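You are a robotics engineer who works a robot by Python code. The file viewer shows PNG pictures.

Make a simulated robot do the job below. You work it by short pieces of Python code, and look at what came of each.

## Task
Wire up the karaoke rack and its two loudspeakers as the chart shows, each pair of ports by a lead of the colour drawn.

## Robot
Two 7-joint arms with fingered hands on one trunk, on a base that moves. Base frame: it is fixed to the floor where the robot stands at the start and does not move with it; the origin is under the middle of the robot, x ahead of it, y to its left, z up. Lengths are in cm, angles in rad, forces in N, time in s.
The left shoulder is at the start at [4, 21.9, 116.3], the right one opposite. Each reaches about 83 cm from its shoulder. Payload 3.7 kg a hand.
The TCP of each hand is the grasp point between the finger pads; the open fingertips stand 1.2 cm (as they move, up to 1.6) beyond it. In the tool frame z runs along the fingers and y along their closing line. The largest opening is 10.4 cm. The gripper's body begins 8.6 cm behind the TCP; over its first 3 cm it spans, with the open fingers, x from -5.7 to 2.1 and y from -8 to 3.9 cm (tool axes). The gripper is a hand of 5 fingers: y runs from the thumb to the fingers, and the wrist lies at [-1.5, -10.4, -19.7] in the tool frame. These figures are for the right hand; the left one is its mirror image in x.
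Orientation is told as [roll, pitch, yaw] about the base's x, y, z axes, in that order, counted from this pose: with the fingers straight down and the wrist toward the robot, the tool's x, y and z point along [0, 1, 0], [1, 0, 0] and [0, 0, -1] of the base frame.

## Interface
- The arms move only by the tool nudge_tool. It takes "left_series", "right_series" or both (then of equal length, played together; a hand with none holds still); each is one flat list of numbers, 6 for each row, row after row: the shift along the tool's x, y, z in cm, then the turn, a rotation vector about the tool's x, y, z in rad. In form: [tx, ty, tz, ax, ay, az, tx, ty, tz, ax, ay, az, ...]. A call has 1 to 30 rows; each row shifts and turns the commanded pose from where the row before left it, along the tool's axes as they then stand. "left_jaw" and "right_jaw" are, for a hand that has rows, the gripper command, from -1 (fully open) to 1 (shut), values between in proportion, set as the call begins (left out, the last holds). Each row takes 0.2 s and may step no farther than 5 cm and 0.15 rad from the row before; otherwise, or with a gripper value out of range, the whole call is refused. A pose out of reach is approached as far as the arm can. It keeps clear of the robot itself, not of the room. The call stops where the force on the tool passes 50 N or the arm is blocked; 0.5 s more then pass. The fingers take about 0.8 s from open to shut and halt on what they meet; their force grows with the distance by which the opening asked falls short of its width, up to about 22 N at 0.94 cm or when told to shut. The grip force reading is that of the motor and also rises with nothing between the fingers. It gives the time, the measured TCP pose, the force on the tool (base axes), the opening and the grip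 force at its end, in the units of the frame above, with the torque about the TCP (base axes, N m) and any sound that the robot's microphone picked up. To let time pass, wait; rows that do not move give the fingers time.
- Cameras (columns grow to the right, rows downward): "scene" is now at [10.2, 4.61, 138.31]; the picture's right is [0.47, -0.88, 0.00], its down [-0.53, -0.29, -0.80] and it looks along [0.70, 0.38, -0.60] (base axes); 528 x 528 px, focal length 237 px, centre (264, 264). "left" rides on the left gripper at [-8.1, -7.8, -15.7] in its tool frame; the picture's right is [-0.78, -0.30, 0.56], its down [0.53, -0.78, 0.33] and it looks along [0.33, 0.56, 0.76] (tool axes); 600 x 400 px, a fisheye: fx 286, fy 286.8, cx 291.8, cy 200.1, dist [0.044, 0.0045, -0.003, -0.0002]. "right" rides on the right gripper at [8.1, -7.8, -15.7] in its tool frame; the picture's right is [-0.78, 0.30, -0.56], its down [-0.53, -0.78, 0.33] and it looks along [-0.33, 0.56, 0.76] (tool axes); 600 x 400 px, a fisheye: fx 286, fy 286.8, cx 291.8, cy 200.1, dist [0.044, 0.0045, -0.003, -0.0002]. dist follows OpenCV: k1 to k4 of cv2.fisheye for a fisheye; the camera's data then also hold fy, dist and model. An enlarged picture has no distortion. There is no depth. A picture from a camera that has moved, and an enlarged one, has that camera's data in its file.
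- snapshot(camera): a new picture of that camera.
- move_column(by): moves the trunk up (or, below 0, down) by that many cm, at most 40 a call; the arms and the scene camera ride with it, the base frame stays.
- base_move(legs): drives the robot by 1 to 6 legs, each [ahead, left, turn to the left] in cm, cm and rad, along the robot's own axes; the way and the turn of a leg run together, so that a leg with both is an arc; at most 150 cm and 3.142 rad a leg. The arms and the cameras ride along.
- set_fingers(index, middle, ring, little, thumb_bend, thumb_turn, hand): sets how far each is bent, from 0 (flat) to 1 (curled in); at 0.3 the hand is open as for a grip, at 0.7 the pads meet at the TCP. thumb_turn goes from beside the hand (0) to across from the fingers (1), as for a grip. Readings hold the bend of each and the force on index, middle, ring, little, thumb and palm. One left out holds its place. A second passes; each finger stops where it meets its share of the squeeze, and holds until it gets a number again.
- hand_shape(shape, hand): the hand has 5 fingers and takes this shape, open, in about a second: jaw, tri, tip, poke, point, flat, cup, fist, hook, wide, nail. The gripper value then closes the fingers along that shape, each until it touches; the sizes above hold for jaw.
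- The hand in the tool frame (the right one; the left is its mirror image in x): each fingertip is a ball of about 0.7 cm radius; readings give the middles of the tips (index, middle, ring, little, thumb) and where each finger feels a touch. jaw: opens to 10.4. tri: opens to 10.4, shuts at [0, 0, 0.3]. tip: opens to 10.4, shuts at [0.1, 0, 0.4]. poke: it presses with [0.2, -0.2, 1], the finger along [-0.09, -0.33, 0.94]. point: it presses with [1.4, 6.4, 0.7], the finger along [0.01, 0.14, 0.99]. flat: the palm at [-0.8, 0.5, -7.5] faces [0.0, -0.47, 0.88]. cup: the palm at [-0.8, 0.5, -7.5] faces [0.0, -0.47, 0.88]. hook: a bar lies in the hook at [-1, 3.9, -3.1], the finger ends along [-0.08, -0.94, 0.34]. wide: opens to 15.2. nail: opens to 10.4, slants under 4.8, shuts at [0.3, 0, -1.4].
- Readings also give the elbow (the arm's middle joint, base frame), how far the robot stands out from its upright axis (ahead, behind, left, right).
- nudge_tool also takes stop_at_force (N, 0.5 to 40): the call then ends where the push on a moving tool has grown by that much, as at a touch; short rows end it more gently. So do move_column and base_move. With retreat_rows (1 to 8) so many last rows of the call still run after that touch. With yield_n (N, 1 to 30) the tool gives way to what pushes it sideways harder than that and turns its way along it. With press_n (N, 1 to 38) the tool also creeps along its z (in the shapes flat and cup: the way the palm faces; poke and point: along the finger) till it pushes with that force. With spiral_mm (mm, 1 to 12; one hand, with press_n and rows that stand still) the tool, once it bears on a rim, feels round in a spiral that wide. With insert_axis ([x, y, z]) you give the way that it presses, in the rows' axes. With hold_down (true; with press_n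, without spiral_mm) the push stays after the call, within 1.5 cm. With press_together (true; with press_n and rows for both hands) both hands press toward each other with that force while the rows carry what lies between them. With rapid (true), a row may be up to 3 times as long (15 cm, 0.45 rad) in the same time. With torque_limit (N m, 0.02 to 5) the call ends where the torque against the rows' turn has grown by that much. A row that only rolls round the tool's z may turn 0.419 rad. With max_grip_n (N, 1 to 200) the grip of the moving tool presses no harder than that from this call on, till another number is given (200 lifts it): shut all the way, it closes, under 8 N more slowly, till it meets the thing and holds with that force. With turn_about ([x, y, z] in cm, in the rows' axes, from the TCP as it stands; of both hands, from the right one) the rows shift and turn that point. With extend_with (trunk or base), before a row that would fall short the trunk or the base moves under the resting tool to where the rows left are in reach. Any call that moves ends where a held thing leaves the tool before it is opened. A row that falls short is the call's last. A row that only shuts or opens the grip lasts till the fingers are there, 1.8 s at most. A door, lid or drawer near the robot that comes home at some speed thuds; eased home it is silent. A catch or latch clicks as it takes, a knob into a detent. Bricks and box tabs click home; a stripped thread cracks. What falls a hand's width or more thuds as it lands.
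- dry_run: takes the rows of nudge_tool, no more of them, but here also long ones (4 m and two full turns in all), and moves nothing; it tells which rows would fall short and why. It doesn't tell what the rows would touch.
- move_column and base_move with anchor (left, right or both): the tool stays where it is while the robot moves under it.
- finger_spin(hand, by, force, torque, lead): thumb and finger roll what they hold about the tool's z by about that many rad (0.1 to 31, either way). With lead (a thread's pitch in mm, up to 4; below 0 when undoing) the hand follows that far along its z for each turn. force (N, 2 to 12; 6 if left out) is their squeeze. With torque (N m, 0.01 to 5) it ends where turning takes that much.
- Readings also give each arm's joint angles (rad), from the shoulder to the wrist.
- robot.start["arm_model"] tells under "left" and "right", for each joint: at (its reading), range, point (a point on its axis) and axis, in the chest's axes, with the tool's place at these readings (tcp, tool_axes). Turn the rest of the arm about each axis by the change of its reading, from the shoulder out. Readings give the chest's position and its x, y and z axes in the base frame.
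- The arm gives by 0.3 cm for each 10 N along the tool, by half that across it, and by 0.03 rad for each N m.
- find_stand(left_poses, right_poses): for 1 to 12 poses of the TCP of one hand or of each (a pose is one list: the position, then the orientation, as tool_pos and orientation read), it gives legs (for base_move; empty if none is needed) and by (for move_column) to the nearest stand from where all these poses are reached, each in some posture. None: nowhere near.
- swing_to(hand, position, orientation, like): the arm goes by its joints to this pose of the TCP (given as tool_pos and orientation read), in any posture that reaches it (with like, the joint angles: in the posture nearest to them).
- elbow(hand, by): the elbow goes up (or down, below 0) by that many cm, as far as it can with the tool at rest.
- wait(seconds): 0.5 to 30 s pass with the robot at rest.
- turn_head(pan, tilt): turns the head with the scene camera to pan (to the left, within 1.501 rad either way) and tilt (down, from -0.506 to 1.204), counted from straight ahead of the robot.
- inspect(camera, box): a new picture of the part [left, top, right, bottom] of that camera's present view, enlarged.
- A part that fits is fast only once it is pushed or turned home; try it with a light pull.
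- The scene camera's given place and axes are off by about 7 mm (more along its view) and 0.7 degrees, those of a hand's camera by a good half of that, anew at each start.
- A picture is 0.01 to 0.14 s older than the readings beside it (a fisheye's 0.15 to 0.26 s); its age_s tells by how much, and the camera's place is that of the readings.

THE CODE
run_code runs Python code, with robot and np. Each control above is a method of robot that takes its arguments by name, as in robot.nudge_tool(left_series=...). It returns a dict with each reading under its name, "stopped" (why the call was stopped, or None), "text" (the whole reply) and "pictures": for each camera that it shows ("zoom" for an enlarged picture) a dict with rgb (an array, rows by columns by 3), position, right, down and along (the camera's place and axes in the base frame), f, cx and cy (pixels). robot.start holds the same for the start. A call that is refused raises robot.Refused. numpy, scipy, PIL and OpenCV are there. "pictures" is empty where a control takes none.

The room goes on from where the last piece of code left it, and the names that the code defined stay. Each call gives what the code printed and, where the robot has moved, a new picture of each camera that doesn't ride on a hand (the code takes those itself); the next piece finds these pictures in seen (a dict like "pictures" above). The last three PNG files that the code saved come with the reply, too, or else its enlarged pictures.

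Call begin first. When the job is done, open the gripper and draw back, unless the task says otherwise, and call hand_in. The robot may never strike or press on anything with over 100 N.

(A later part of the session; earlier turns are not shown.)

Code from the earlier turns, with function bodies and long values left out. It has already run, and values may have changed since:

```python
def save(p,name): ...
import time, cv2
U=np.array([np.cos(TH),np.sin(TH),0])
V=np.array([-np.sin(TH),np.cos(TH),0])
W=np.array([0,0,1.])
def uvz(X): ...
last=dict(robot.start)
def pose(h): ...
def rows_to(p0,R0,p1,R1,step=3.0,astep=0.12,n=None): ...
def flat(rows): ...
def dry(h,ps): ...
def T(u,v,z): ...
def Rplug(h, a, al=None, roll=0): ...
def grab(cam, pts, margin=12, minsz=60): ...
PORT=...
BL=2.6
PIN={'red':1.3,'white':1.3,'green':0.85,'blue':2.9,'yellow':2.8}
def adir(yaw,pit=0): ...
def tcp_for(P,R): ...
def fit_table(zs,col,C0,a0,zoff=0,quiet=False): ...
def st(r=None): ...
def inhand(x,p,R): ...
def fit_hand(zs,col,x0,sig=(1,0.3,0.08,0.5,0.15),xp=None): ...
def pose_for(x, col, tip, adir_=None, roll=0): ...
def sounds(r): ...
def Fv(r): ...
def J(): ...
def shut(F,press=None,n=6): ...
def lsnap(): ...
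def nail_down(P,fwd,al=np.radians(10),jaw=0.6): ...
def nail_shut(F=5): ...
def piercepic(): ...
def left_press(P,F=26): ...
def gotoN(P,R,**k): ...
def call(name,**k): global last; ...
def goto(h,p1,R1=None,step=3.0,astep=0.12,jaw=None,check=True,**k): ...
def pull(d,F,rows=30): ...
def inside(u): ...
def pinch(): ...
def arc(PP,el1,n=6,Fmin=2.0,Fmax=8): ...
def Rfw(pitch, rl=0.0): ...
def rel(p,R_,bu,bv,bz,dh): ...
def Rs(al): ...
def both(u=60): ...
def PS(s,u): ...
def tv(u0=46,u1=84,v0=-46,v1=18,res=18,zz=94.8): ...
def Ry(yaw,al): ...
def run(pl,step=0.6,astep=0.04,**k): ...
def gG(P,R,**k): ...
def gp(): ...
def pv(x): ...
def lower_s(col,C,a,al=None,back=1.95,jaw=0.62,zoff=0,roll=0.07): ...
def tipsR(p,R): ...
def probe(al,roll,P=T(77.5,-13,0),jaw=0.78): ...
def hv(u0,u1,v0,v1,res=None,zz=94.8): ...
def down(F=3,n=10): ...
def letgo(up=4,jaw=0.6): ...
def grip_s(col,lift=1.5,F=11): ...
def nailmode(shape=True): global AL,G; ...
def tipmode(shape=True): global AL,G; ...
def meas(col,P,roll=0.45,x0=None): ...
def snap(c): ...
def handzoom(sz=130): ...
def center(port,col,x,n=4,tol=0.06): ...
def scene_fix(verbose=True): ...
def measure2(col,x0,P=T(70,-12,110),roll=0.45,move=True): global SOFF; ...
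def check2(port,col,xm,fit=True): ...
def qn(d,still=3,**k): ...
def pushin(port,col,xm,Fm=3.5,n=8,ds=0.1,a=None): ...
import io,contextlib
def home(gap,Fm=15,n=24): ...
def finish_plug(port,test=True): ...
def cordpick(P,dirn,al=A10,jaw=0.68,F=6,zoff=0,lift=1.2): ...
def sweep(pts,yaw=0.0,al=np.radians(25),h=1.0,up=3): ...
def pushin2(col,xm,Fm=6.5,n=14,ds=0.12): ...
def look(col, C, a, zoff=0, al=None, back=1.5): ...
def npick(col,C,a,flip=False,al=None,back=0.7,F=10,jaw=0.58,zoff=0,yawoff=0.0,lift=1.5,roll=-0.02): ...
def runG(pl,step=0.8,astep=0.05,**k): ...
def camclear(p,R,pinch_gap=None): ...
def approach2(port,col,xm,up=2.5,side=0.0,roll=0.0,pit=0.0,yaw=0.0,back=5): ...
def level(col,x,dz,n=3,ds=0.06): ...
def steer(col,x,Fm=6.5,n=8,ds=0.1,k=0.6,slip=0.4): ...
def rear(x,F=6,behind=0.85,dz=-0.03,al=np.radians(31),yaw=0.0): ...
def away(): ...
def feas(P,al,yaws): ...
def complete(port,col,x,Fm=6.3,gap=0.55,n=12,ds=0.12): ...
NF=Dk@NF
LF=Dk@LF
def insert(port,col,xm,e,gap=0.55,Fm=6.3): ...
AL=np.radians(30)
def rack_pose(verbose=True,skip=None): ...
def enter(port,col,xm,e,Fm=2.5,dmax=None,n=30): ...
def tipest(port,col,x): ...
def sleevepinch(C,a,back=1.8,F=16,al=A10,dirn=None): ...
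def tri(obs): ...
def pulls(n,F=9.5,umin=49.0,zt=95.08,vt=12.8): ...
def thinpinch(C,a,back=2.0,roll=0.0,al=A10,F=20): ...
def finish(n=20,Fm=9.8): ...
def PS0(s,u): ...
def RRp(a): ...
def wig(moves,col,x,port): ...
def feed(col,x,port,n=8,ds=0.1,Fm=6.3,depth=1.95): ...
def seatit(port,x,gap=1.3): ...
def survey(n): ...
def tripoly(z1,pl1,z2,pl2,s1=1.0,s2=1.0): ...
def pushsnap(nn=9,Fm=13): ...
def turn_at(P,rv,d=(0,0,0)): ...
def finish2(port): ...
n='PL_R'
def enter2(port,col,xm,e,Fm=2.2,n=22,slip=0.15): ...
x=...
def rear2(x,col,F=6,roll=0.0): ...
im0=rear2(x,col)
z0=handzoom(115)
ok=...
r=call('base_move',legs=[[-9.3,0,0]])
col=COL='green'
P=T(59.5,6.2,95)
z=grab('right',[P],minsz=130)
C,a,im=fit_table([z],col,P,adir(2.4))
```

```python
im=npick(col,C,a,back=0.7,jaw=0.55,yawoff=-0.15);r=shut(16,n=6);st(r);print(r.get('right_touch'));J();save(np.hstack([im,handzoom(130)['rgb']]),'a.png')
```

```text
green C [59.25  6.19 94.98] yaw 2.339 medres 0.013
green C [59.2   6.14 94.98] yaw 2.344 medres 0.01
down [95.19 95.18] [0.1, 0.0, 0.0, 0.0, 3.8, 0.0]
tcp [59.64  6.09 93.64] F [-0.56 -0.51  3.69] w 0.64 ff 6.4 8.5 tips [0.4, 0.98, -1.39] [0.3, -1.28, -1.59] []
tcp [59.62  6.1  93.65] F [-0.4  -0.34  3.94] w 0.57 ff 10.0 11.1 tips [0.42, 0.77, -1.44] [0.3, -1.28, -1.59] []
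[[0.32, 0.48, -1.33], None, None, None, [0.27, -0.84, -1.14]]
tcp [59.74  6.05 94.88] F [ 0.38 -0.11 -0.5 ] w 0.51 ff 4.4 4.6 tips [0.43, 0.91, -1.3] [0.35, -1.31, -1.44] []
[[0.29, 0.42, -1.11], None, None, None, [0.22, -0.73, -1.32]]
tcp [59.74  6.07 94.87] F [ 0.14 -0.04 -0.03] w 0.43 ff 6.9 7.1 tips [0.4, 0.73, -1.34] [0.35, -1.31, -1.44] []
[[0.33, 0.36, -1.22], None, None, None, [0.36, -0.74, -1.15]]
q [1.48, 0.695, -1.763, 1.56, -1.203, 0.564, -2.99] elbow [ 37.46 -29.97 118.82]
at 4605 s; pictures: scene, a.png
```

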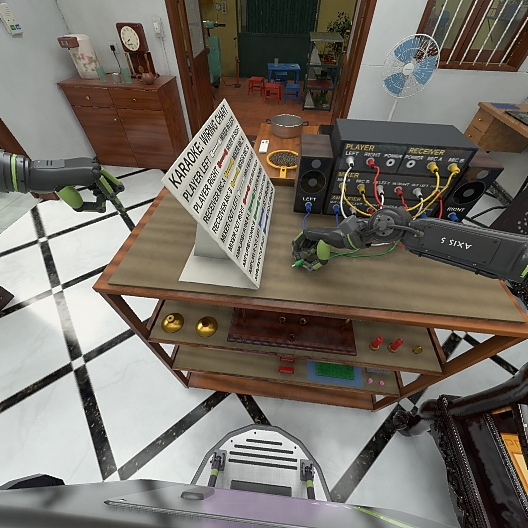

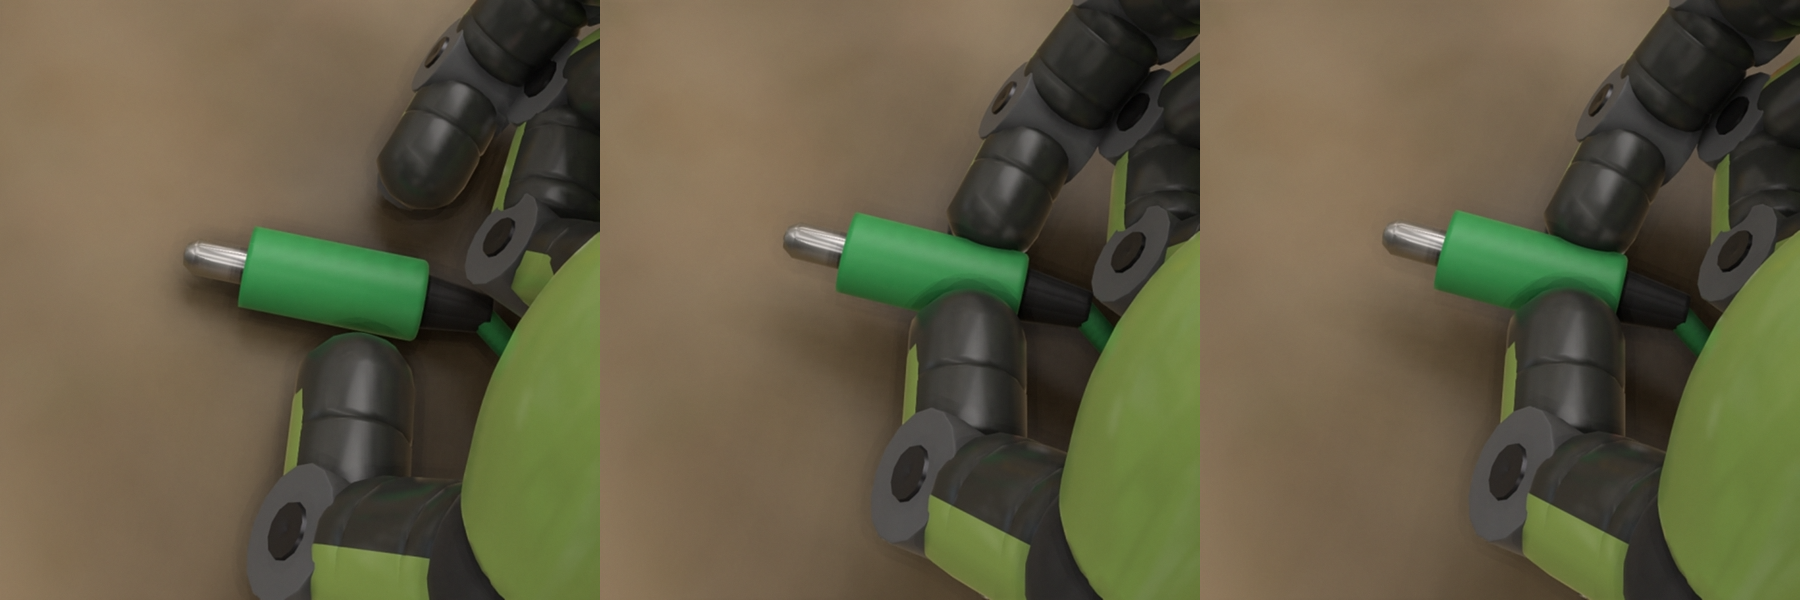

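```python
r=runG([(T(59,2,100),Ry(2.0,AL)),(T(57,-8,103),Ry(1.5,AL)),(T(56.5,-16,108),Ry(1.0,AL)),(T(57,-17,111.5),Ry(0.7,AL))],step=0.6)
z0=grab('scene',[T(55,8,95),T(55,-30,95),T(78,8,115),T(78,-30,115)],margin=1)
r=call('base_move',legs=[[9.3,0,0]]);print(uvz(gp()));st()
x,im=measure2(col,np.array([0.85,0.1,-0.25,0.05,0]),P=T(70,-14,115.2));xm=x.copy();print(x)
save(im,'a.png')
save(np.hstack([z0['rgb'],grab('scene',[T(62,0,95),T(62,-32,95),T(81,0,117),T(81,-32,117)],margin=1)['rgb']]),'b.png')
```

```text
[59.13  1.99 99.73] [ 0.29  0.34 -0.1 ] 6.9 []
[ 56.79  -8.05 103.21] [-0.56 -0.99 -0.1 ] 7.0 []
[ 56.57 -15.86 107.93] [0.27 1.07 1.  ] 6.5 []
[ 57.01 -17.12 111.45] [-1.02  0.46 -0.6 ] 6.4 []
[ 66.05 -17.28 111.35]
tcp [ 66.51 -17.29 110.05] F [0.42 0.41 0.8 ] w 0.43 ff 6.5 6.8 tips [0.4, 0.73, -1.34] [0.35, -1.23, -1.52] []
tcp [ 69.97 -13.25 113.89] F [-0.05  0.08 -0.1 ] w 0.44 ff 7.0 7.1 tips [0.4, 0.73, -1.34] [0.35, -1.23, -1.52] []
rings ['PL_P', 'RC_P'] shift [-0.5  -0.03 -0.01] rot [-0.0004, 0.0001, -0.0007] res 0.008
scene rings 2 shift [-0.05 -0.01 -0.03] rot [-0.0013, 0.0037, -0.0031] res 0.009
in hand [0.866, 0.132, -0.156, 0.044, 0.066, 0.0, 0.0]
in hand [0.86, 0.152, -0.119, 0.036, 0.059, 0.0, 0.0, 0.001, -0.044]
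in hand [0.859, 0.138, -0.152, 0.033, 0.057, 0.0, 0.0, -0.009, -0.008]
[ 0.86  0.14 -0.15  0.03  0.06]
at 4621 s; pictures: scene, a.png, b.png
```

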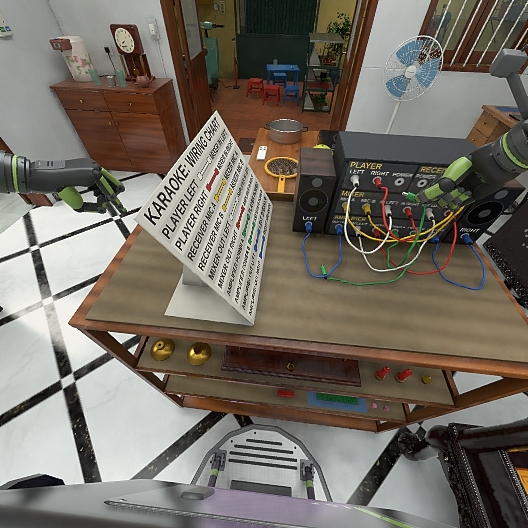

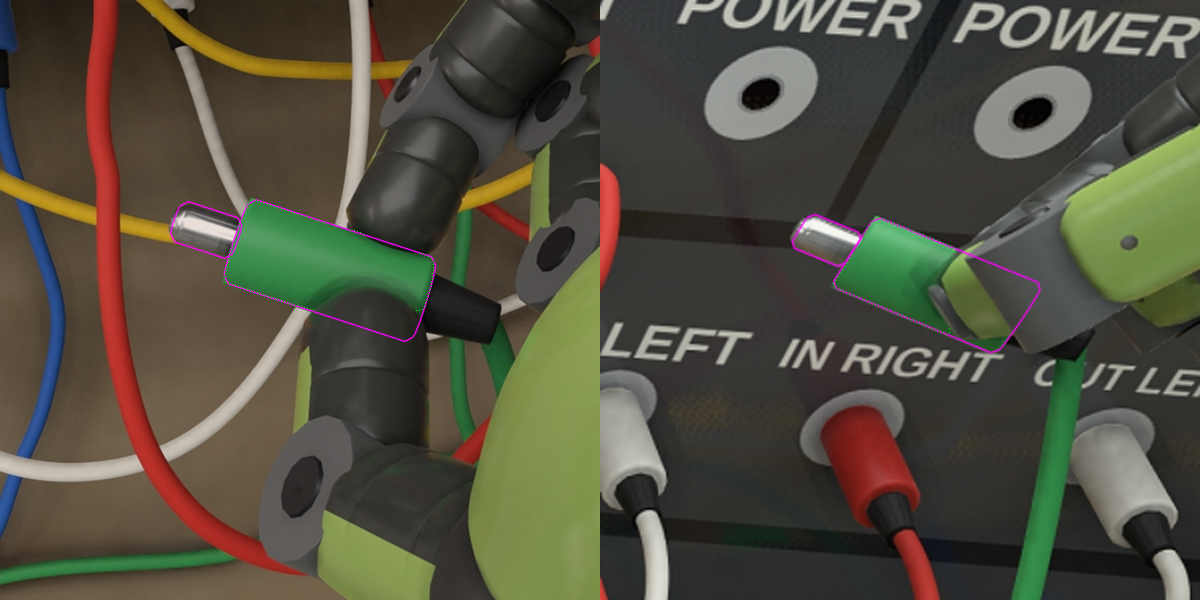

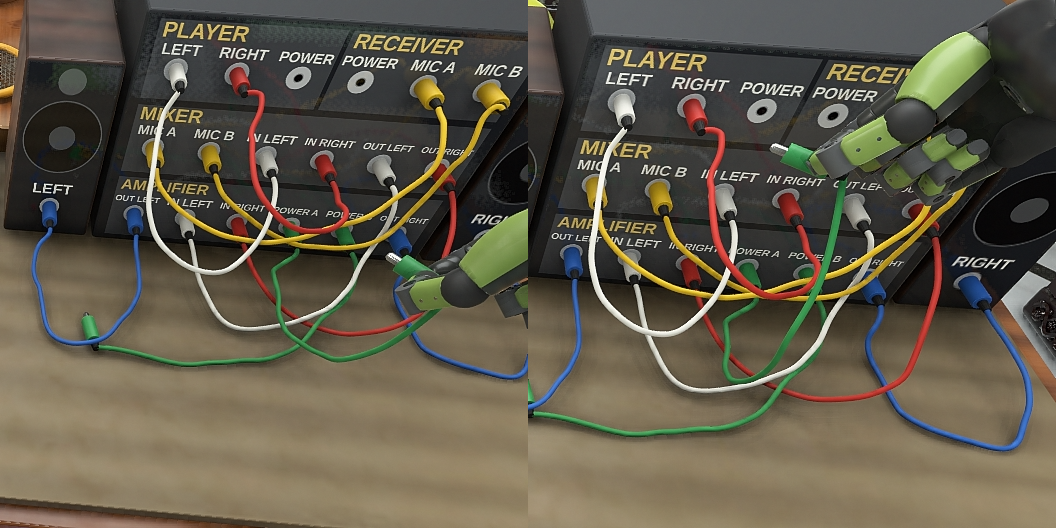

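```python
n='PL_P'
p1,R=pose_for(xm,col,PORT[n]-NF*4.5+3*W,NF);gG(T(72,-14.8,116),R,step=0.6)
x,e=approach2(n,col,xm,up=2.0,back=3)
save(np.hstack([handzoom(115)['rgb'],handzoom(260)['rgb']]),'a.png')
```

```text
camera to face with pin 60% in: 1.81
tip-port [-0.7  -0.3  -0.09] dir [-0.03  0.  ] dx [-0.04 -0.07 -0.03]
tip-port [-0.8  -0.11 -0.14] dir [-0.03 -0.  ] dx [-0.04 -0.06 -0.02]
tip-port [-0.75  0.04  0.16] dir [-0.03 -0.  ] dx [-0.04 -0.07 -0.02]
tip-port [-0.63  0.13  0.02] dir [ 0.07 -0.  ] dx [-0.09  0.03  0.07]
q [1.984, 0.525, -1.979, 1.517, -1.911, 1.723, -0.473] elbow [ 47.5  -25.39 132.21]
tcp [ 77.29 -15.   111.17] F [-0.36 -0.13 -0.34] w 0.47 ff 6.6 6.6 tips [0.4, 0.73, -1.34] [0.23, -1.32, -1.54] []
at 4631 s; pictures: scene, a.png
```

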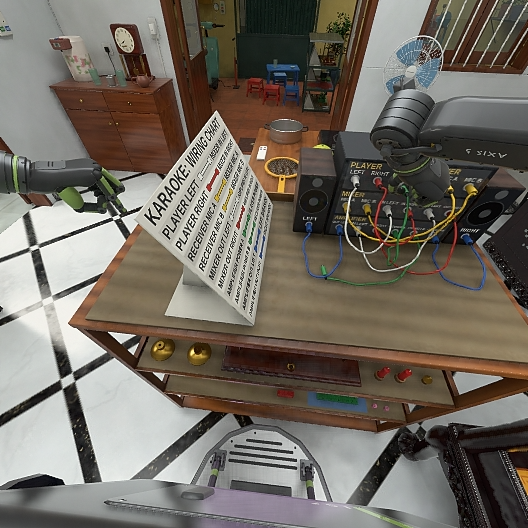

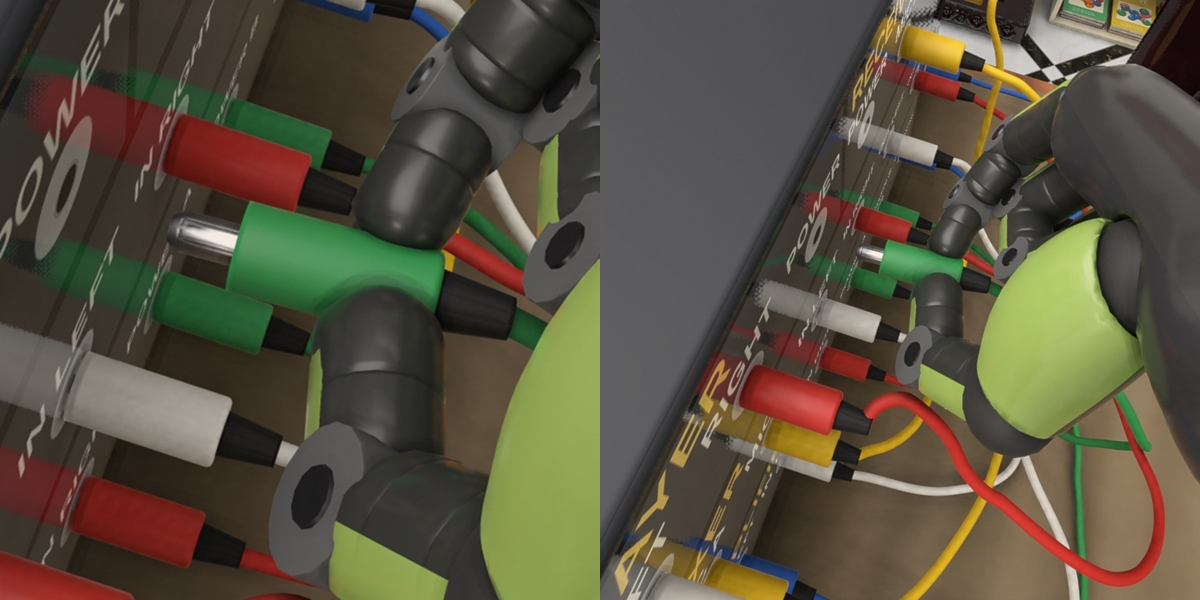

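```python
x1,im=fit_hand([handzoom(115)],col,x,sig=(0.3,0.2,0.03,0.3,0.03))
p,R=pose('right');C,a=inhand(x1,p,R);print(np.round([a@LF,a[2]],2),tipest(n,col,x1))
tip=C+a*(BL/2+PIN[col]);r=turn_at(tip,-(a@LF)*W,(0,-0.1,0));xm=x1.copy()
for i in range(3):
    x,e,a=check2(n,col,xm)
    if np.hypot(e[1],e[2])<0.08: break
    qn([0,-e[1]*0.7,-e[2]*0.7])
x1,im2=fit_hand([handzoom(115)],col,x,sig=(0.3,0.2,0.03,0.3,0.03))
save(np.hstack([im,im2]),'a.png')
```

```text
in hand [0.771, 0.169, -0.146, 0.119, 0.068, -0.0, 0.0]
[0.08 0.01] [-0.84  0.16 -0.01]
tip-port [-0.85  0.22  0.06] dir [0.01 0.01] dx [-0.01  0.    0.  ]
tip-port [-0.76 -0.03  0.09] dir [0.01 0.01] dx [-0.02 -0.   -0.  ]
tip-port [-0.73  0.01  0.04] dir [0.   0.01] dx [-0.02  0.   -0.  ]
in hand [0.751, 0.162, -0.16, 0.118, 0.063, 0.0, -0.0]
at 4634 s; pictures: scene, a.png
```

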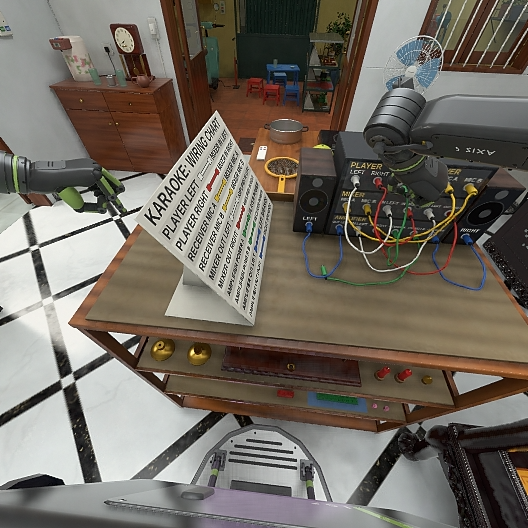

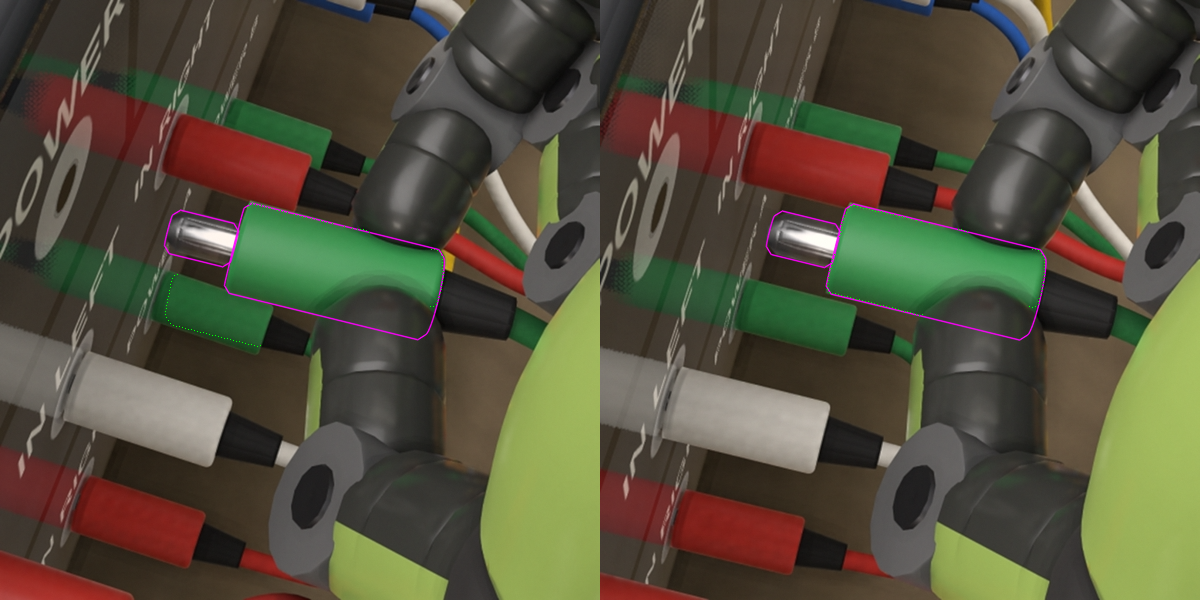

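```python
def enter3(port,col,xm,e,bias=0.6,Fm=2.5,n=24,slip=0.15):
    for i in range(n):
        F=Fv(last);d=e[0]-bias
        lat=-e[1:]*0.5 if d<0.0 else np.clip(F[1:]*0.05,-.08,.08)
        r=qn([0.25 if d<-0.45 else 0.12,lat[0],lat[1]]);F=Fv(r)
        print('F',F,'w',r['right_gripper_width'],r['right_finger forces'][0],sounds(r),end=' ')
        if r['stopped']: break
        x,e,a=check2(port,col,xm)
        if F[0]<-(1.2 if d<-0.1 else Fm) or e[0]-bias>PIN[col] or sounds(r) or xm[0]-x[0]>slip: break
    return x,e
xm=x1.copy();x,e=enter3(n,col,xm,e)
xf,im0=fit_hand([handzoom(115)],col,x,sig=(0.5,0.3,0.1,0.4,0.05));st();print(last.get('right_touch'))
save(np.hstack([im0,handzoom(260)['rgb']]),'a.png')
```

```text
F [-0.55 -0.89  0.02] w 0.47 6.9 [] tip-port [-0.51  0.01 -0.06] dir [0.01 0.01] dx [-0. -0.  0.]
F [-0.8  -1.21  0.39] w 0.47 7.0 [] tip-port [-0.3  -0.14 -0.1 ] dir [0.   0.01] dx [-0.01  0.   -0.  ]
F [-1.03 -1.98  0.67] w 0.37 9.4 [] tip-port [-0.26 -0.05 -0.02] dir [0.01 0.01] dx [-0.   -0.01  0.  ]
F [-0.73 -2.19  0.53] w 0.31 15.7 [] tip-port [ 0.05 -0.03  0.03] dir [-0.01  0.01] dx [ 0.01 -0.02 -0.02]
F [-0.29 -2.53  0.41] w 0.29 15.9 [] tip-port [ 0.62  0.13 -0.04] dir [0.03 0.01] dx [ 0.09 -0.01  0.03]
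F [-0.82 -1.26  0.55] w 0.28 10.6 [] tip-port [ 0.65 -0.19  0.19] dir [-0.08  0.01] dx [ 0.03 -0.06 -0.09]
F [-0.56 -1.31  0.26] w 0.26 8.3 [] tip-port [ 0.77 -0.11  0.06] dir [-0.04  0.01] dx [ 0.02 -0.   -0.04]
F [-1.84  0.44  0.4 ] w 0.24 13.6 [] tip-port [0.26 1.3  0.17] dir [0.55 0.02] dx [-0.08  0.29  0.58]
F [-2.34  4.73  0.61] w 0.19 16.8 [] tip-port [0.84 0.01 0.1 ] dir [0.16 0.01] dx [-0.06  0.18  0.15]
in hand [0.691, 0.346, -0.159, 0.266, 0.067, -0.0, 0.0]
tcp [ 79.02 -15.5  111.31] F [-2.28  4.76  0.61] w 0.19 ff 16.8 20.2 tips [0.41, 0.79, -1.19] [0.01, -1.31, -1.47] []
[[0.11, 0.27, -0.82], None, None, None, [0.47, -0.9, -0.79]]
at 4644 s; pictures: scene, a.png
```

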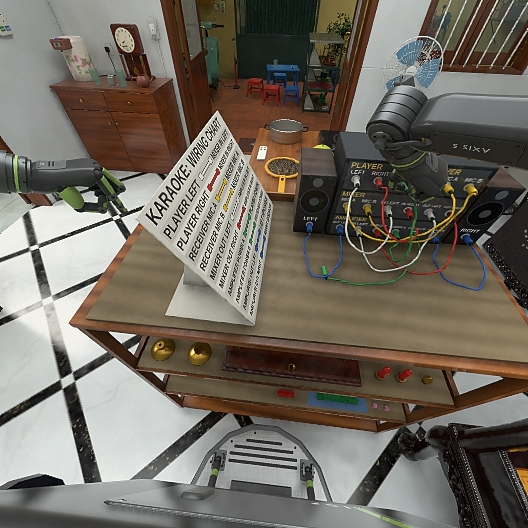

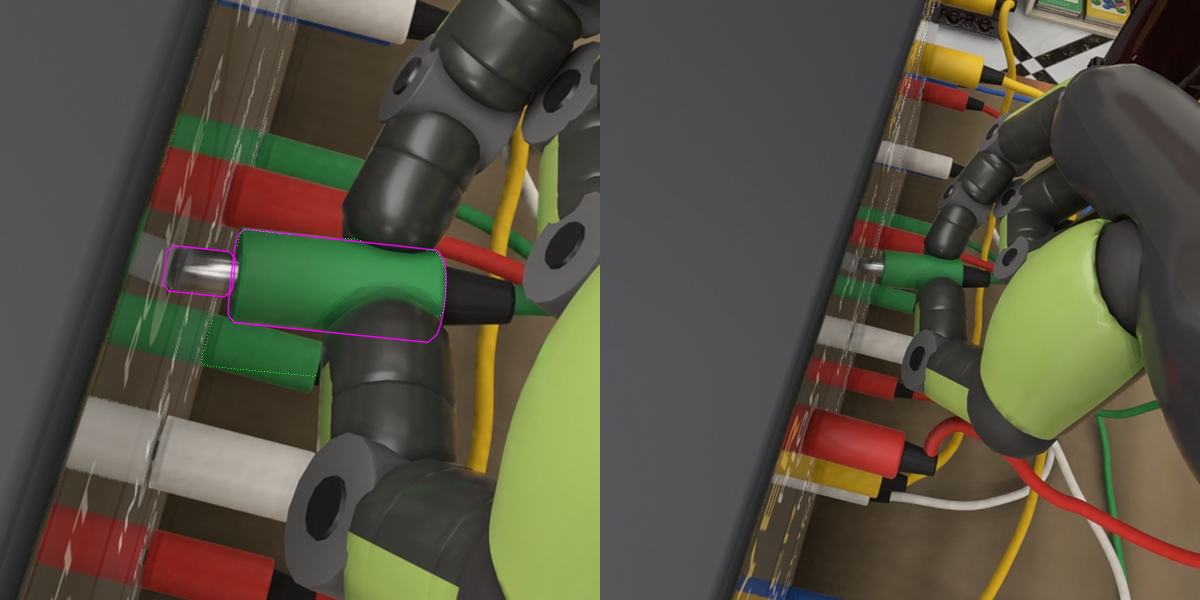

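```python
for d in ([-0.03,0.2,0],[0,0.15,0],[0,0.1,0]):
    r=qn(d);print(Fv(r),r['right_gripper_width'],r['right_finger forces'],sounds(r),uvz(pose('right')[0]))
    if r['stopped']: break
x,im0=fit_hand([handzoom(115)],col,np.array([0.7,0.2,-0.3,0.15,0.06]),sig=(0.2,0.15,0.3,0.15,0.05));st();print(last.get('right_touch'))
save(np.hstack([im0,handzoom(260)['rgb']]),'a.png')
```

```text
[-1.9   4.18  0.79] 0.19 [16.1, 0.0, 0.0, 0.1, 18.4, 0.0] [] [ 78.84 -15.47 111.09]
[-2.33  3.23  0.92] 0.22 [15.8, 0.1, 0.1, 0.1, 17.4, 0.1] [] [ 78.91 -15.23 111.04]
[-1.86  2.72  0.6 ] 0.23 [15.8, 0.0, 0.0, 0.1, 16.6, 0.0] [] [ 78.9  -15.24 111.06]
in hand [0.729, 0.285, -0.164, 0.168, 0.083, 0.0, -0.0]
tcp [ 78.78 -15.22 111.11] F [-1.83  2.74  0.6 ] w 0.23 ff 15.8 16.6 tips [0.41, 0.72, -1.18] [0.26, -1.34, -1.53] []
[[0.11, 0.33, -0.94], None, None, None, [0.59, -0.88, -0.91]]
at 4647 s; pictures: scene, a.png
```

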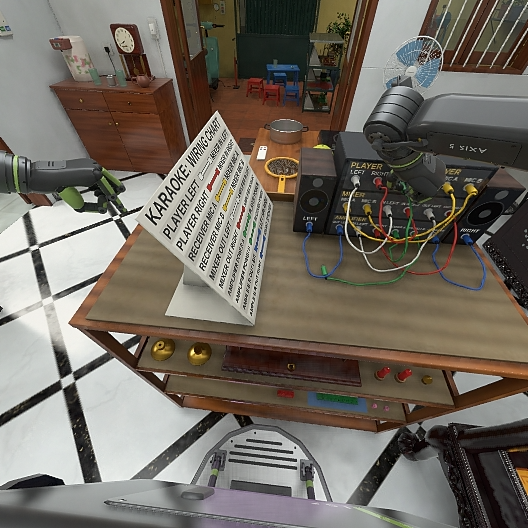

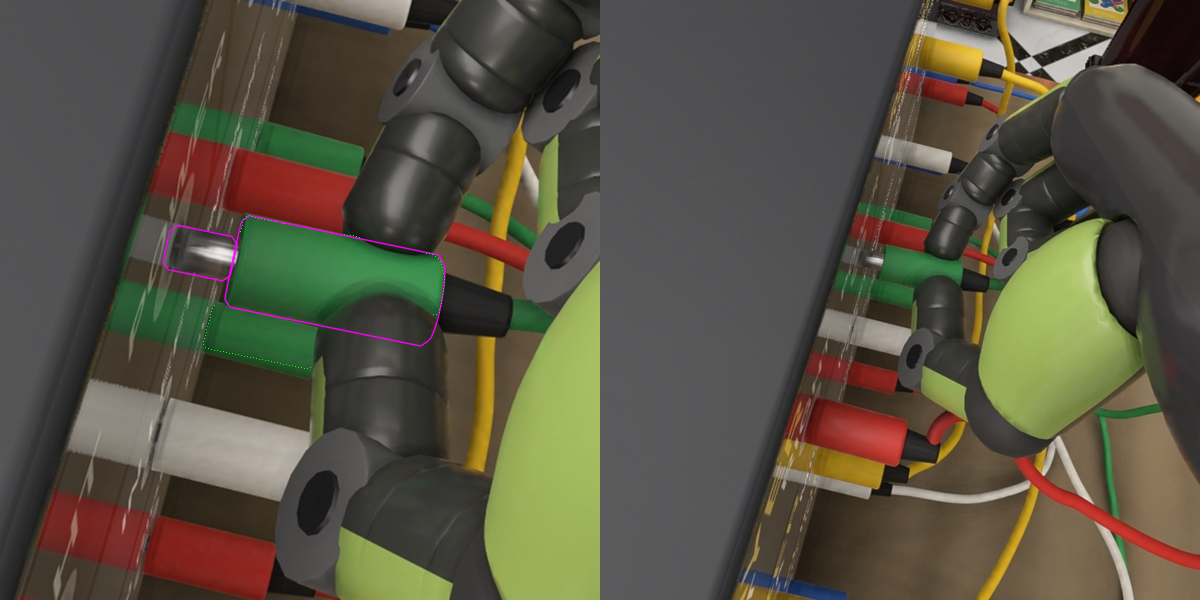

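```python
def fitg(x):
    with contextlib.redirect_stdout(io.StringIO()): x1,im=fit_hand([handzoom(115)],col,x,sig=(0.2,0.12,0.1,0.12,0.03))
    return x1,im
for i in range(5):
    F=Fv(last)
    if F[1]<0.3: break
    r=qn([0,min(0.14,0.05+F[1]*0.04),0]);x,im=fitg(x);p,R=pose('right');C,a=inhand(x,p,R)
    print(Fv(r),r['right_gripper_width'],r['right_finger forces'][0],sounds(r),uvz(p),np.round(x,2),np.round([a@LF,a[2]],2))
    if r['stopped']: break
save(im,'a.png')
```

```text
[-2.72  1.89  0.28] 0.23 15.9 [] [ 78.99 -15.12 111.14] [ 0.71  0.27 -0.14  0.13  0.09] [0.02 0.04]
[-1.45  0.92 -0.19] 0.26 9.9 [] [ 78.99 -15.04 111.2 ] [ 0.7   0.26 -0.14  0.12  0.09] [0.   0.04]
[-1.17 -1.61  0.03] 0.25 8.6 [] [ 78.95 -15.   111.23] [ 0.69  0.28 -0.14  0.1   0.09] [-0.01  0.04]
at 4650 s; pictures: scene, a.png
```

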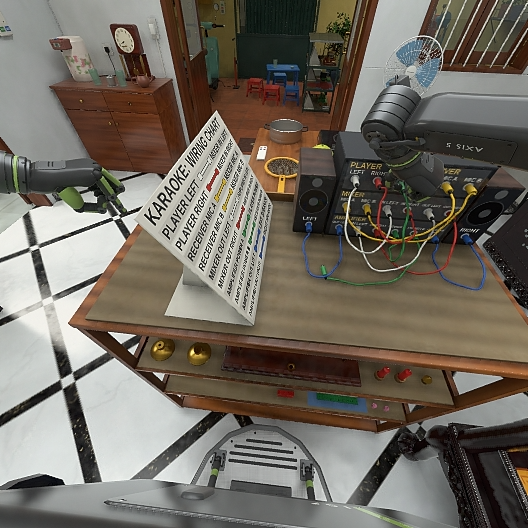

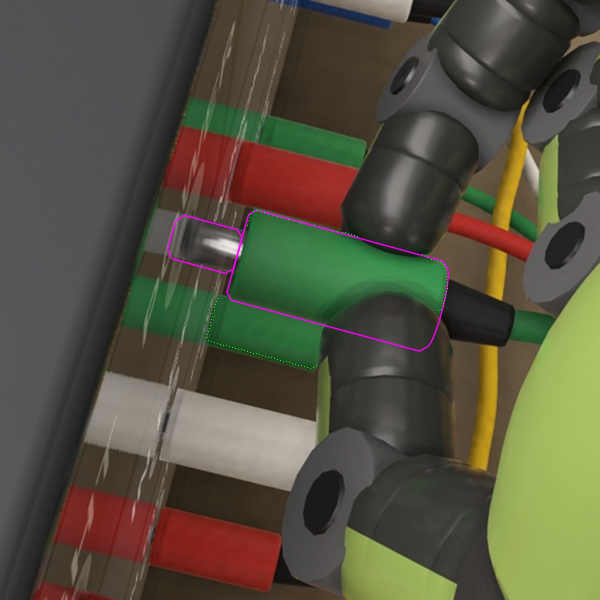

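```python
x0=x.copy()
for i,d in enumerate([[0.05,0.03,0.12],[0.1,0.0,0.08],[0.1,0,0],[0.1,0,0],[0.1,0,0],[0.1,0,0],[0.1,0,0]]):
    F=Fv(last)
    if i>1: d=[0.1,float(np.clip((F[1]+0.7)*0.04,-.06,.06)),float(np.clip(F[2]*0.05,-.06,.06))]
    r=qn(d);x,im=fitg(x);p,R=pose('right');C,a=inhand(x,p,R);F=Fv(r)
    print(F,r['right_gripper_width'],r['right_finger forces'][0],sounds(r),uvz(p),np.round(x,2),np.round([a@LF,a[2]],2))
    if r['stopped'] or F[0]<-5.5 or r['right_gripper_width']<0.12 or x0[0]-x[0]>0.2: break
print(last.get('right_touch'));save(im,'a.png')
```

```text
[-1.18 -1.54  0.05] 0.13 12.7 [] [ 79.01 -14.82 111.24] [ 0.51  0.26 -0.15  0.    0.11] [-0.11  0.05]
[-1.84 -0.36 -0.12] 0.15 9.5 [] [ 79.18 -14.88 111.37] [ 0.58  0.37 -0.16  0.06  0.11] [-0.05  0.05]
[-2.45 -0.58 -0.06] 0.11 14.1 [] [ 79.35 -14.93 111.41] [ 0.46  0.51 -0.13  0.2   0.11] [0.08 0.06]
[[-0.11, 0.45, -0.6], None, None, None, [-0.37, -0.79, -0.65]]
at 4655 s; pictures: scene, a.png
```

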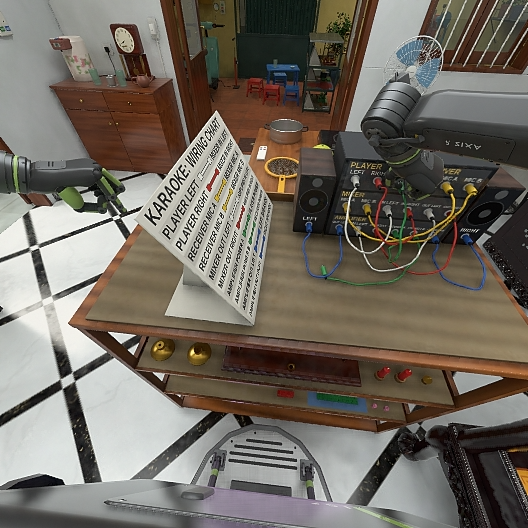

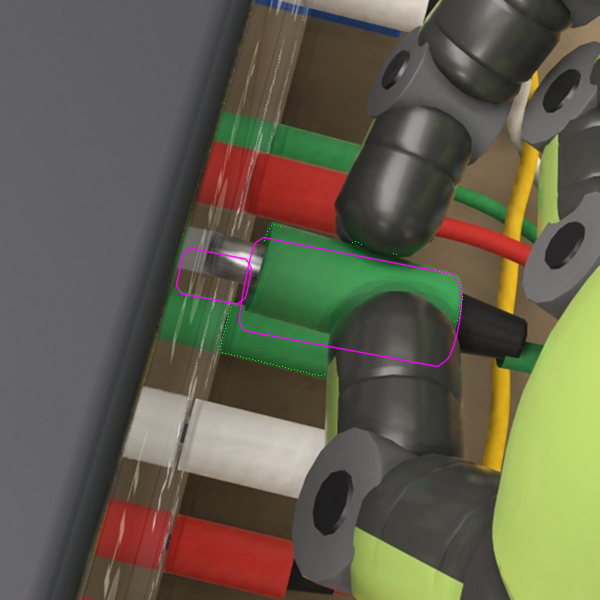

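```python
ims=[]
for d in [[0.04,-0.03,0.12],[0.08,0,0.08],[0.1,0,0],[0.1,0,0]]:
    r=qn(d);F=Fv(r);print(F,r['right_gripper_width'],r['right_finger forces'][0],sounds(r),uvz(pose('right')[0]));ims.append(handzoom(115)['rgb'][100:450,100:550])
    if r['stopped'] or F[0]<-5.5: break
save(np.hstack(ims),'a.png')
```

```text
[-1.42  0.06 -0.6 ] 0.2 9.2 [] [ 79.26 -14.94 111.38]
[-2.06 -0.15  0.02] 0.16 11.2 [] [ 79.33 -14.97 111.41]
[-1.04  0.44 -0.36] 0.17 8.1 [] [ 79.31 -14.92 111.56]
STOPPED nudge_tool stopped in row 4 (right hand): the held thing left the tool; the commanded pose is now the measured one
[-2.41 -0.85  0.17] 0.02 0.0 ['stopped in row 4 (right hand): the held thing left the tool; the commanded pose is now the measured one'] [ 79.64 -14.86 111.53]
at 4660 s; pictures: scene, a.png
```

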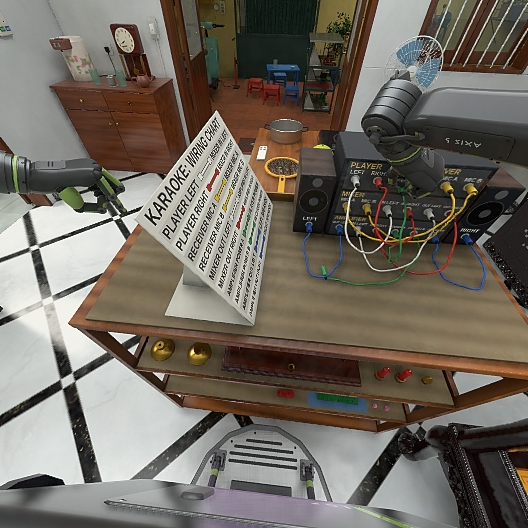

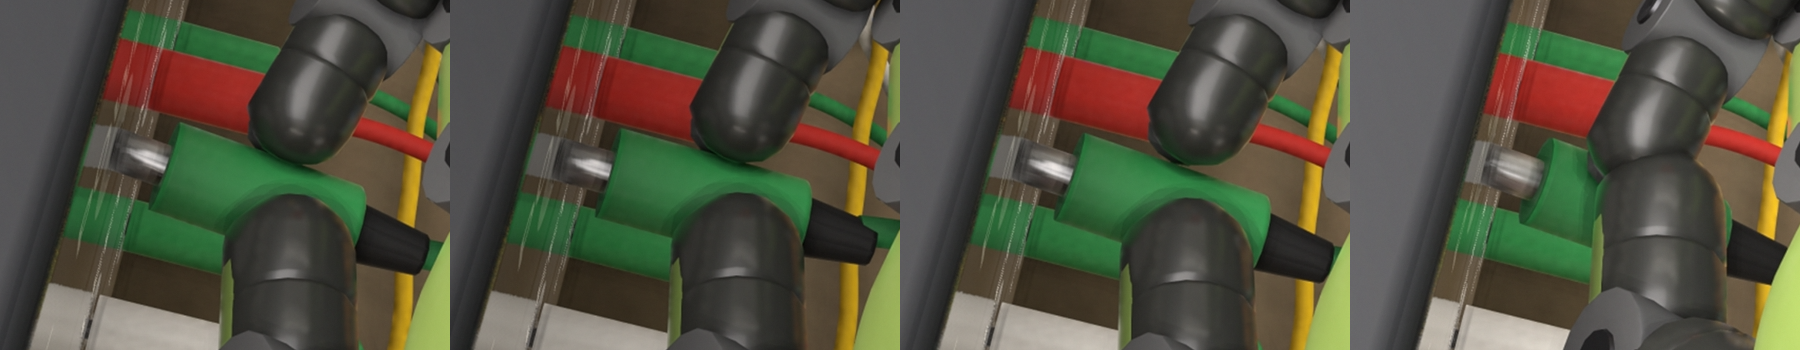

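```python
r=call('wait',seconds=0.5);st(r);print(r.get('right_touch'),r['right_finger forces'])
save(np.hstack([handzoom(115)['rgb'],handzoom(260)['rgb']]),'a.png')
save(grab('scene',[T(66,-4,98),T(66,-26,98),T(81,-4,115),T(81,-26,115)],margin=1)['rgb'],'b.png')
```

```text
tcp [ 79.65 -14.84 111.53] F [0.12 0.37 0.07] w 0.02 ff 0.0 0.0 tips [0.45, 0.18, -1.41] [0.12, -0.67, -1.67] []
None [0.0, 0.0, 0.0, 0.1, 0.0, 0.1]
at 4660 s; pictures: scene, a.png, b.png
```

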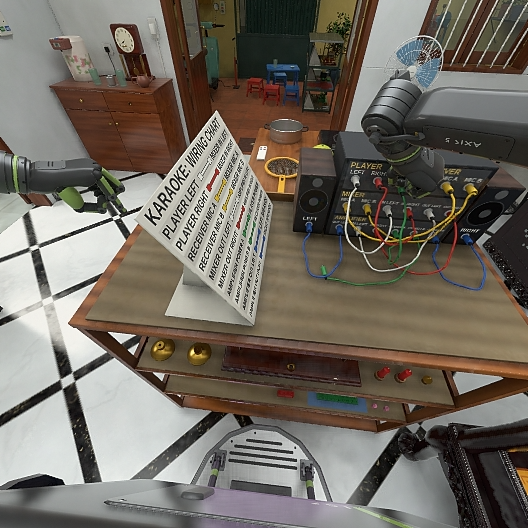

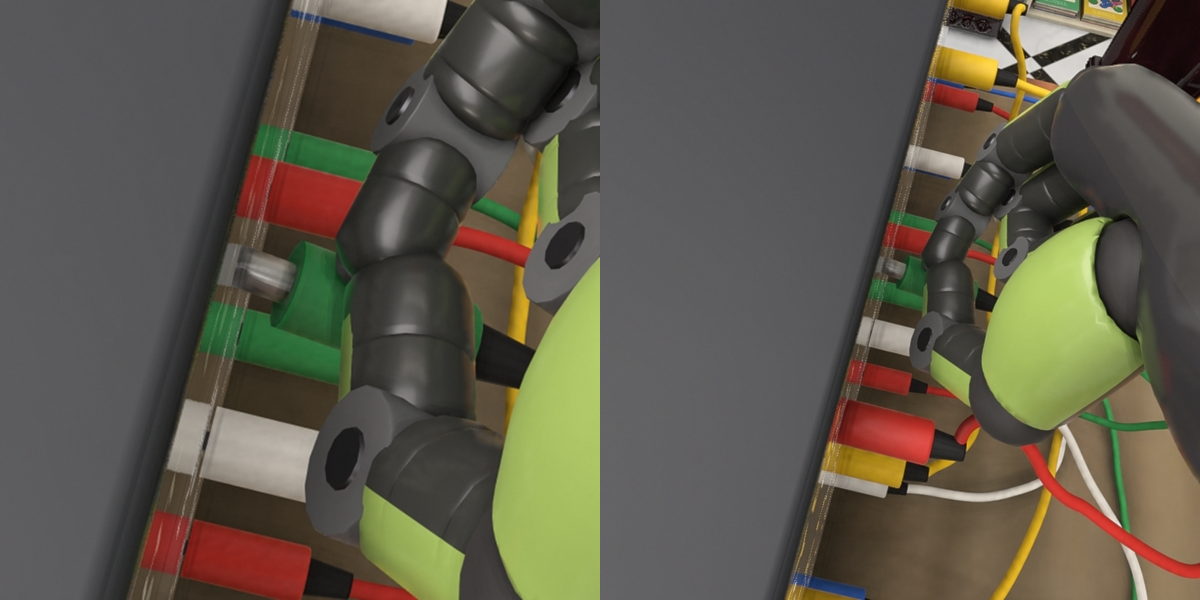

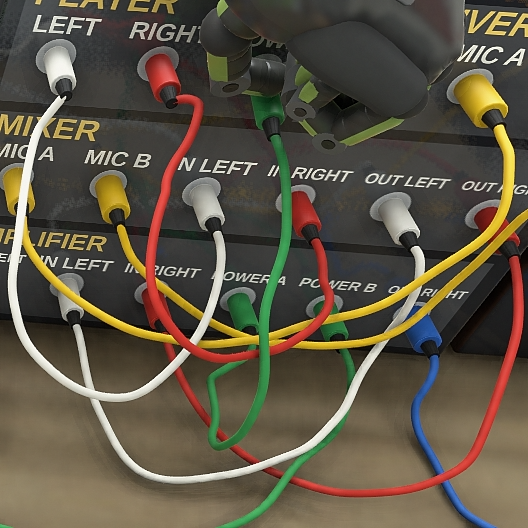

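```python
r=call('nudge_tool',right_series=[0]*24,right_jaw=0.55);print(Fv(r),sounds(r))
r=qn([-0.8,-0.3,0.3]);print(Fv(r),sounds(r))
zh=handzoom(130);zs=grab('scene',[PORT[n]-NF*2-0.5*W],minsz=40)
save(np.hstack([zh['rgb'],cv2.resize(zs['rgb'],(600,600))]),'a.png')
```

```text
[ 0.12 -0.15  0.1 ] []
[-0.06 -0.26  0.04] []
at 4663 s; pictures: scene, a.png
```

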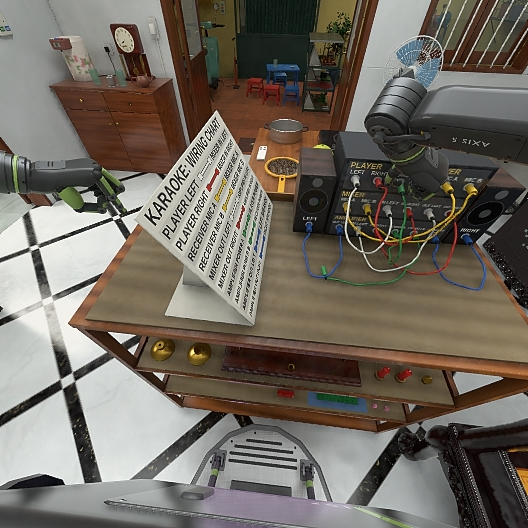

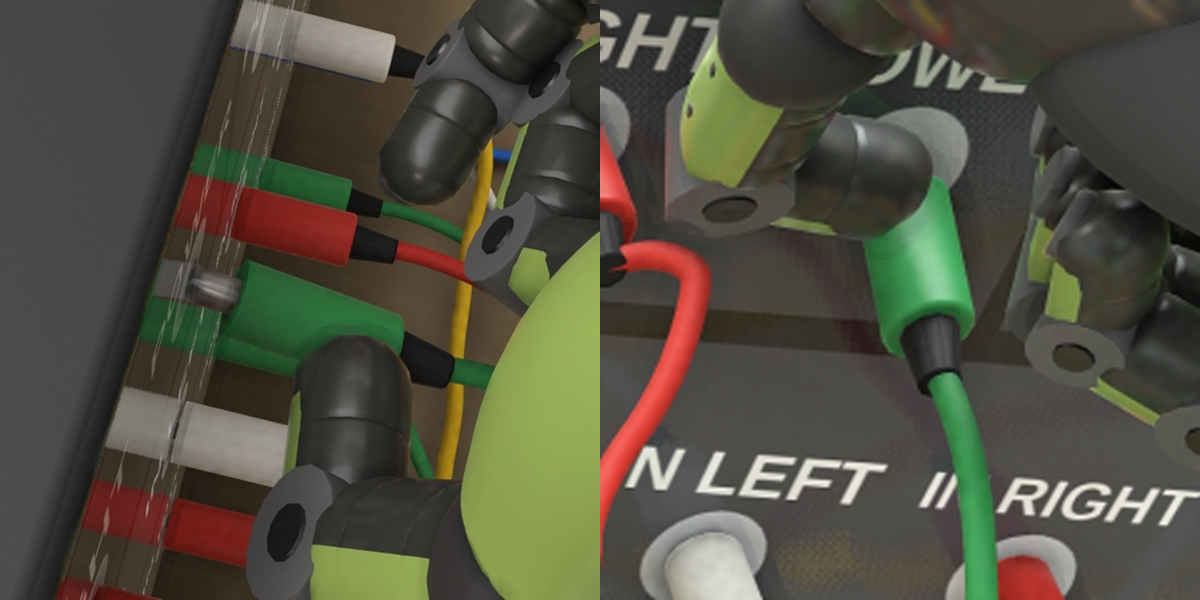

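```python
s=zs['rgb'].shape[0]/600
H=tri([(zh,(190,283)),(zs,(312*s,152*s))]);Tl=tri([(zh,(450,372)),(zs,(338*s,383*s))]);Rr_=tri([(zh,(397,350)),(zs,(330*s,325*s))])
print(uvz(H),uvz(PORT[n]),uvz(Rr_),uvz(Tl));d=H-Tl;print(np.linalg.norm(d),np.round([d@NF,d@LF,d[2]],2)/np.linalg.norm(d));print(uvz(gp()))
# plug centre from the hand camera's rays and known lengths
p,R=pose('right')
zc=dict(zh);img=zh['rgb'].copy()
cv2.fillPoly(img,[np.array([[130,290],[222,305],[222,338],[300,358],[300,390],[130,350]])],(60,50,40));zc['rgb']=img
xx,im=fit_hand([zc],col,np.array([0.9,0.1,-1.5,0.1,0.3]),sig=(0.5,0.5,0.6,0.3,0.3));C,a=inhand(xx,p,R);print(uvz(C),np.round([a@NF,a@LF,a[2]],2),tipest(n,col,xx));save(im,'a.png')
```

```text
[ 81.44 -14.6  112.53] [ 80.77 -14.59 112.35] [ 78.2  -14.55 111.61] [ 77.28 -14.57 111.22]
4.362545695189661 [0.95 0.   0.3 ]
[ 78.71 -14.87 113.33]
in hand [0.894, 0.369, -1.633, 0.101, 0.273, 0.0, -0.0]
[ 79.55 -14.61 111.65] [ 0.98 -0.01  0.22] [ 0.88 -0.06 -0.24]
at 4663 s; pictures: a.png
```

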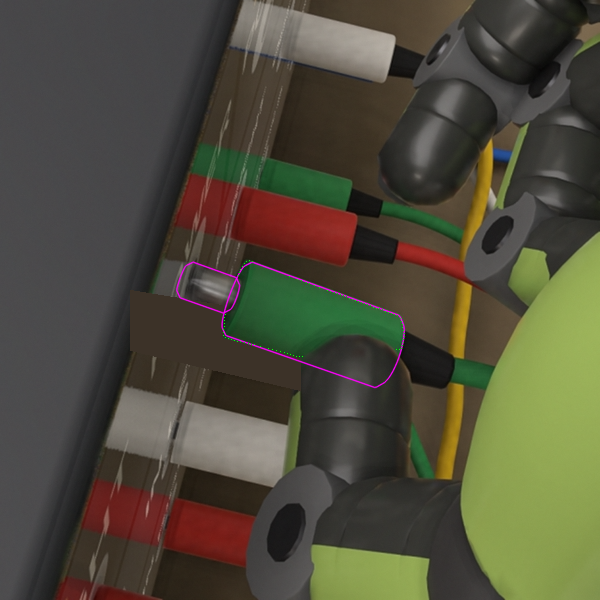

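```python
ap=NF*np.cos(0.28)+W*np.sin(0.28);Cp=T(79.52,-14.59,111.73);tip=Cp+ap*2.15
xg=np.array([0.75,0.06,-0.03,0.07,0.0])
pt,Rt=pose_for(xg,col,tip,ap,roll=0.08);p,R=pose('right')
print(dry('right',[(pt,Rt)])['text'][:300],camclear(pt,Rt))
pm=pt+1.3*W
r=call('nudge_tool',right_series=flat(rows_to(p,R,pm,Rt,0.4,0.04)+[[0]*6]*2),right_jaw=0.52,stop_at_force=2.5);st(r);z0=handzoom(130)
if not r['stopped']:
    p,R=pose('right');r=call('nudge_tool',right_series=flat(rows_to(p,R,pt,Rt,0.25,0.04)+[[0]*6]*3),stop_at_force=2.5);st(r)
zh=handzoom(130);zs=grab('scene',[PORT[n]-NF*2-0.5*W],minsz=40)
p,R=pose('right');print(uvz(gp()))
save(np.hstack([z0['rgb'],zh['rgb'],cv2.resize(zs['rgb'],(600,600))]),'a.png')
```

```text
every row is in reach
right fingertips at the last pose, as now bent (base frame): [[80.2, 3.9, 111.1], [76.6, 5.3, 112.9], [74.9, 5.4, 112.3], [73.6, 5.2, 112.0], [79.2, 7.7, 111.6]] 6.623064886848293
tcp [ 79.36 -14.78 111.47] F [-0.02 -0.17  0.13] w 2.32 ff 0.1 0.0 tips [0.22, 1.95, -1.3] [0.28, -2.0, -1.51] []
STOPPED nudge_tool stopped in row 5 (right hand): the force on the tool changed by as much as was asked; the commanded pose now l
tcp [ 79.25 -14.9  110.89] F [-0.3  -0.34  0.5 ] w 2.43 ff 0.1 0.7 tips [0.22, 1.95, -1.3] [0.22, -1.96, -1.46] []
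[ 78.81 -14.76 112.2 ]
at 4667 s; pictures: scene, a.png
```

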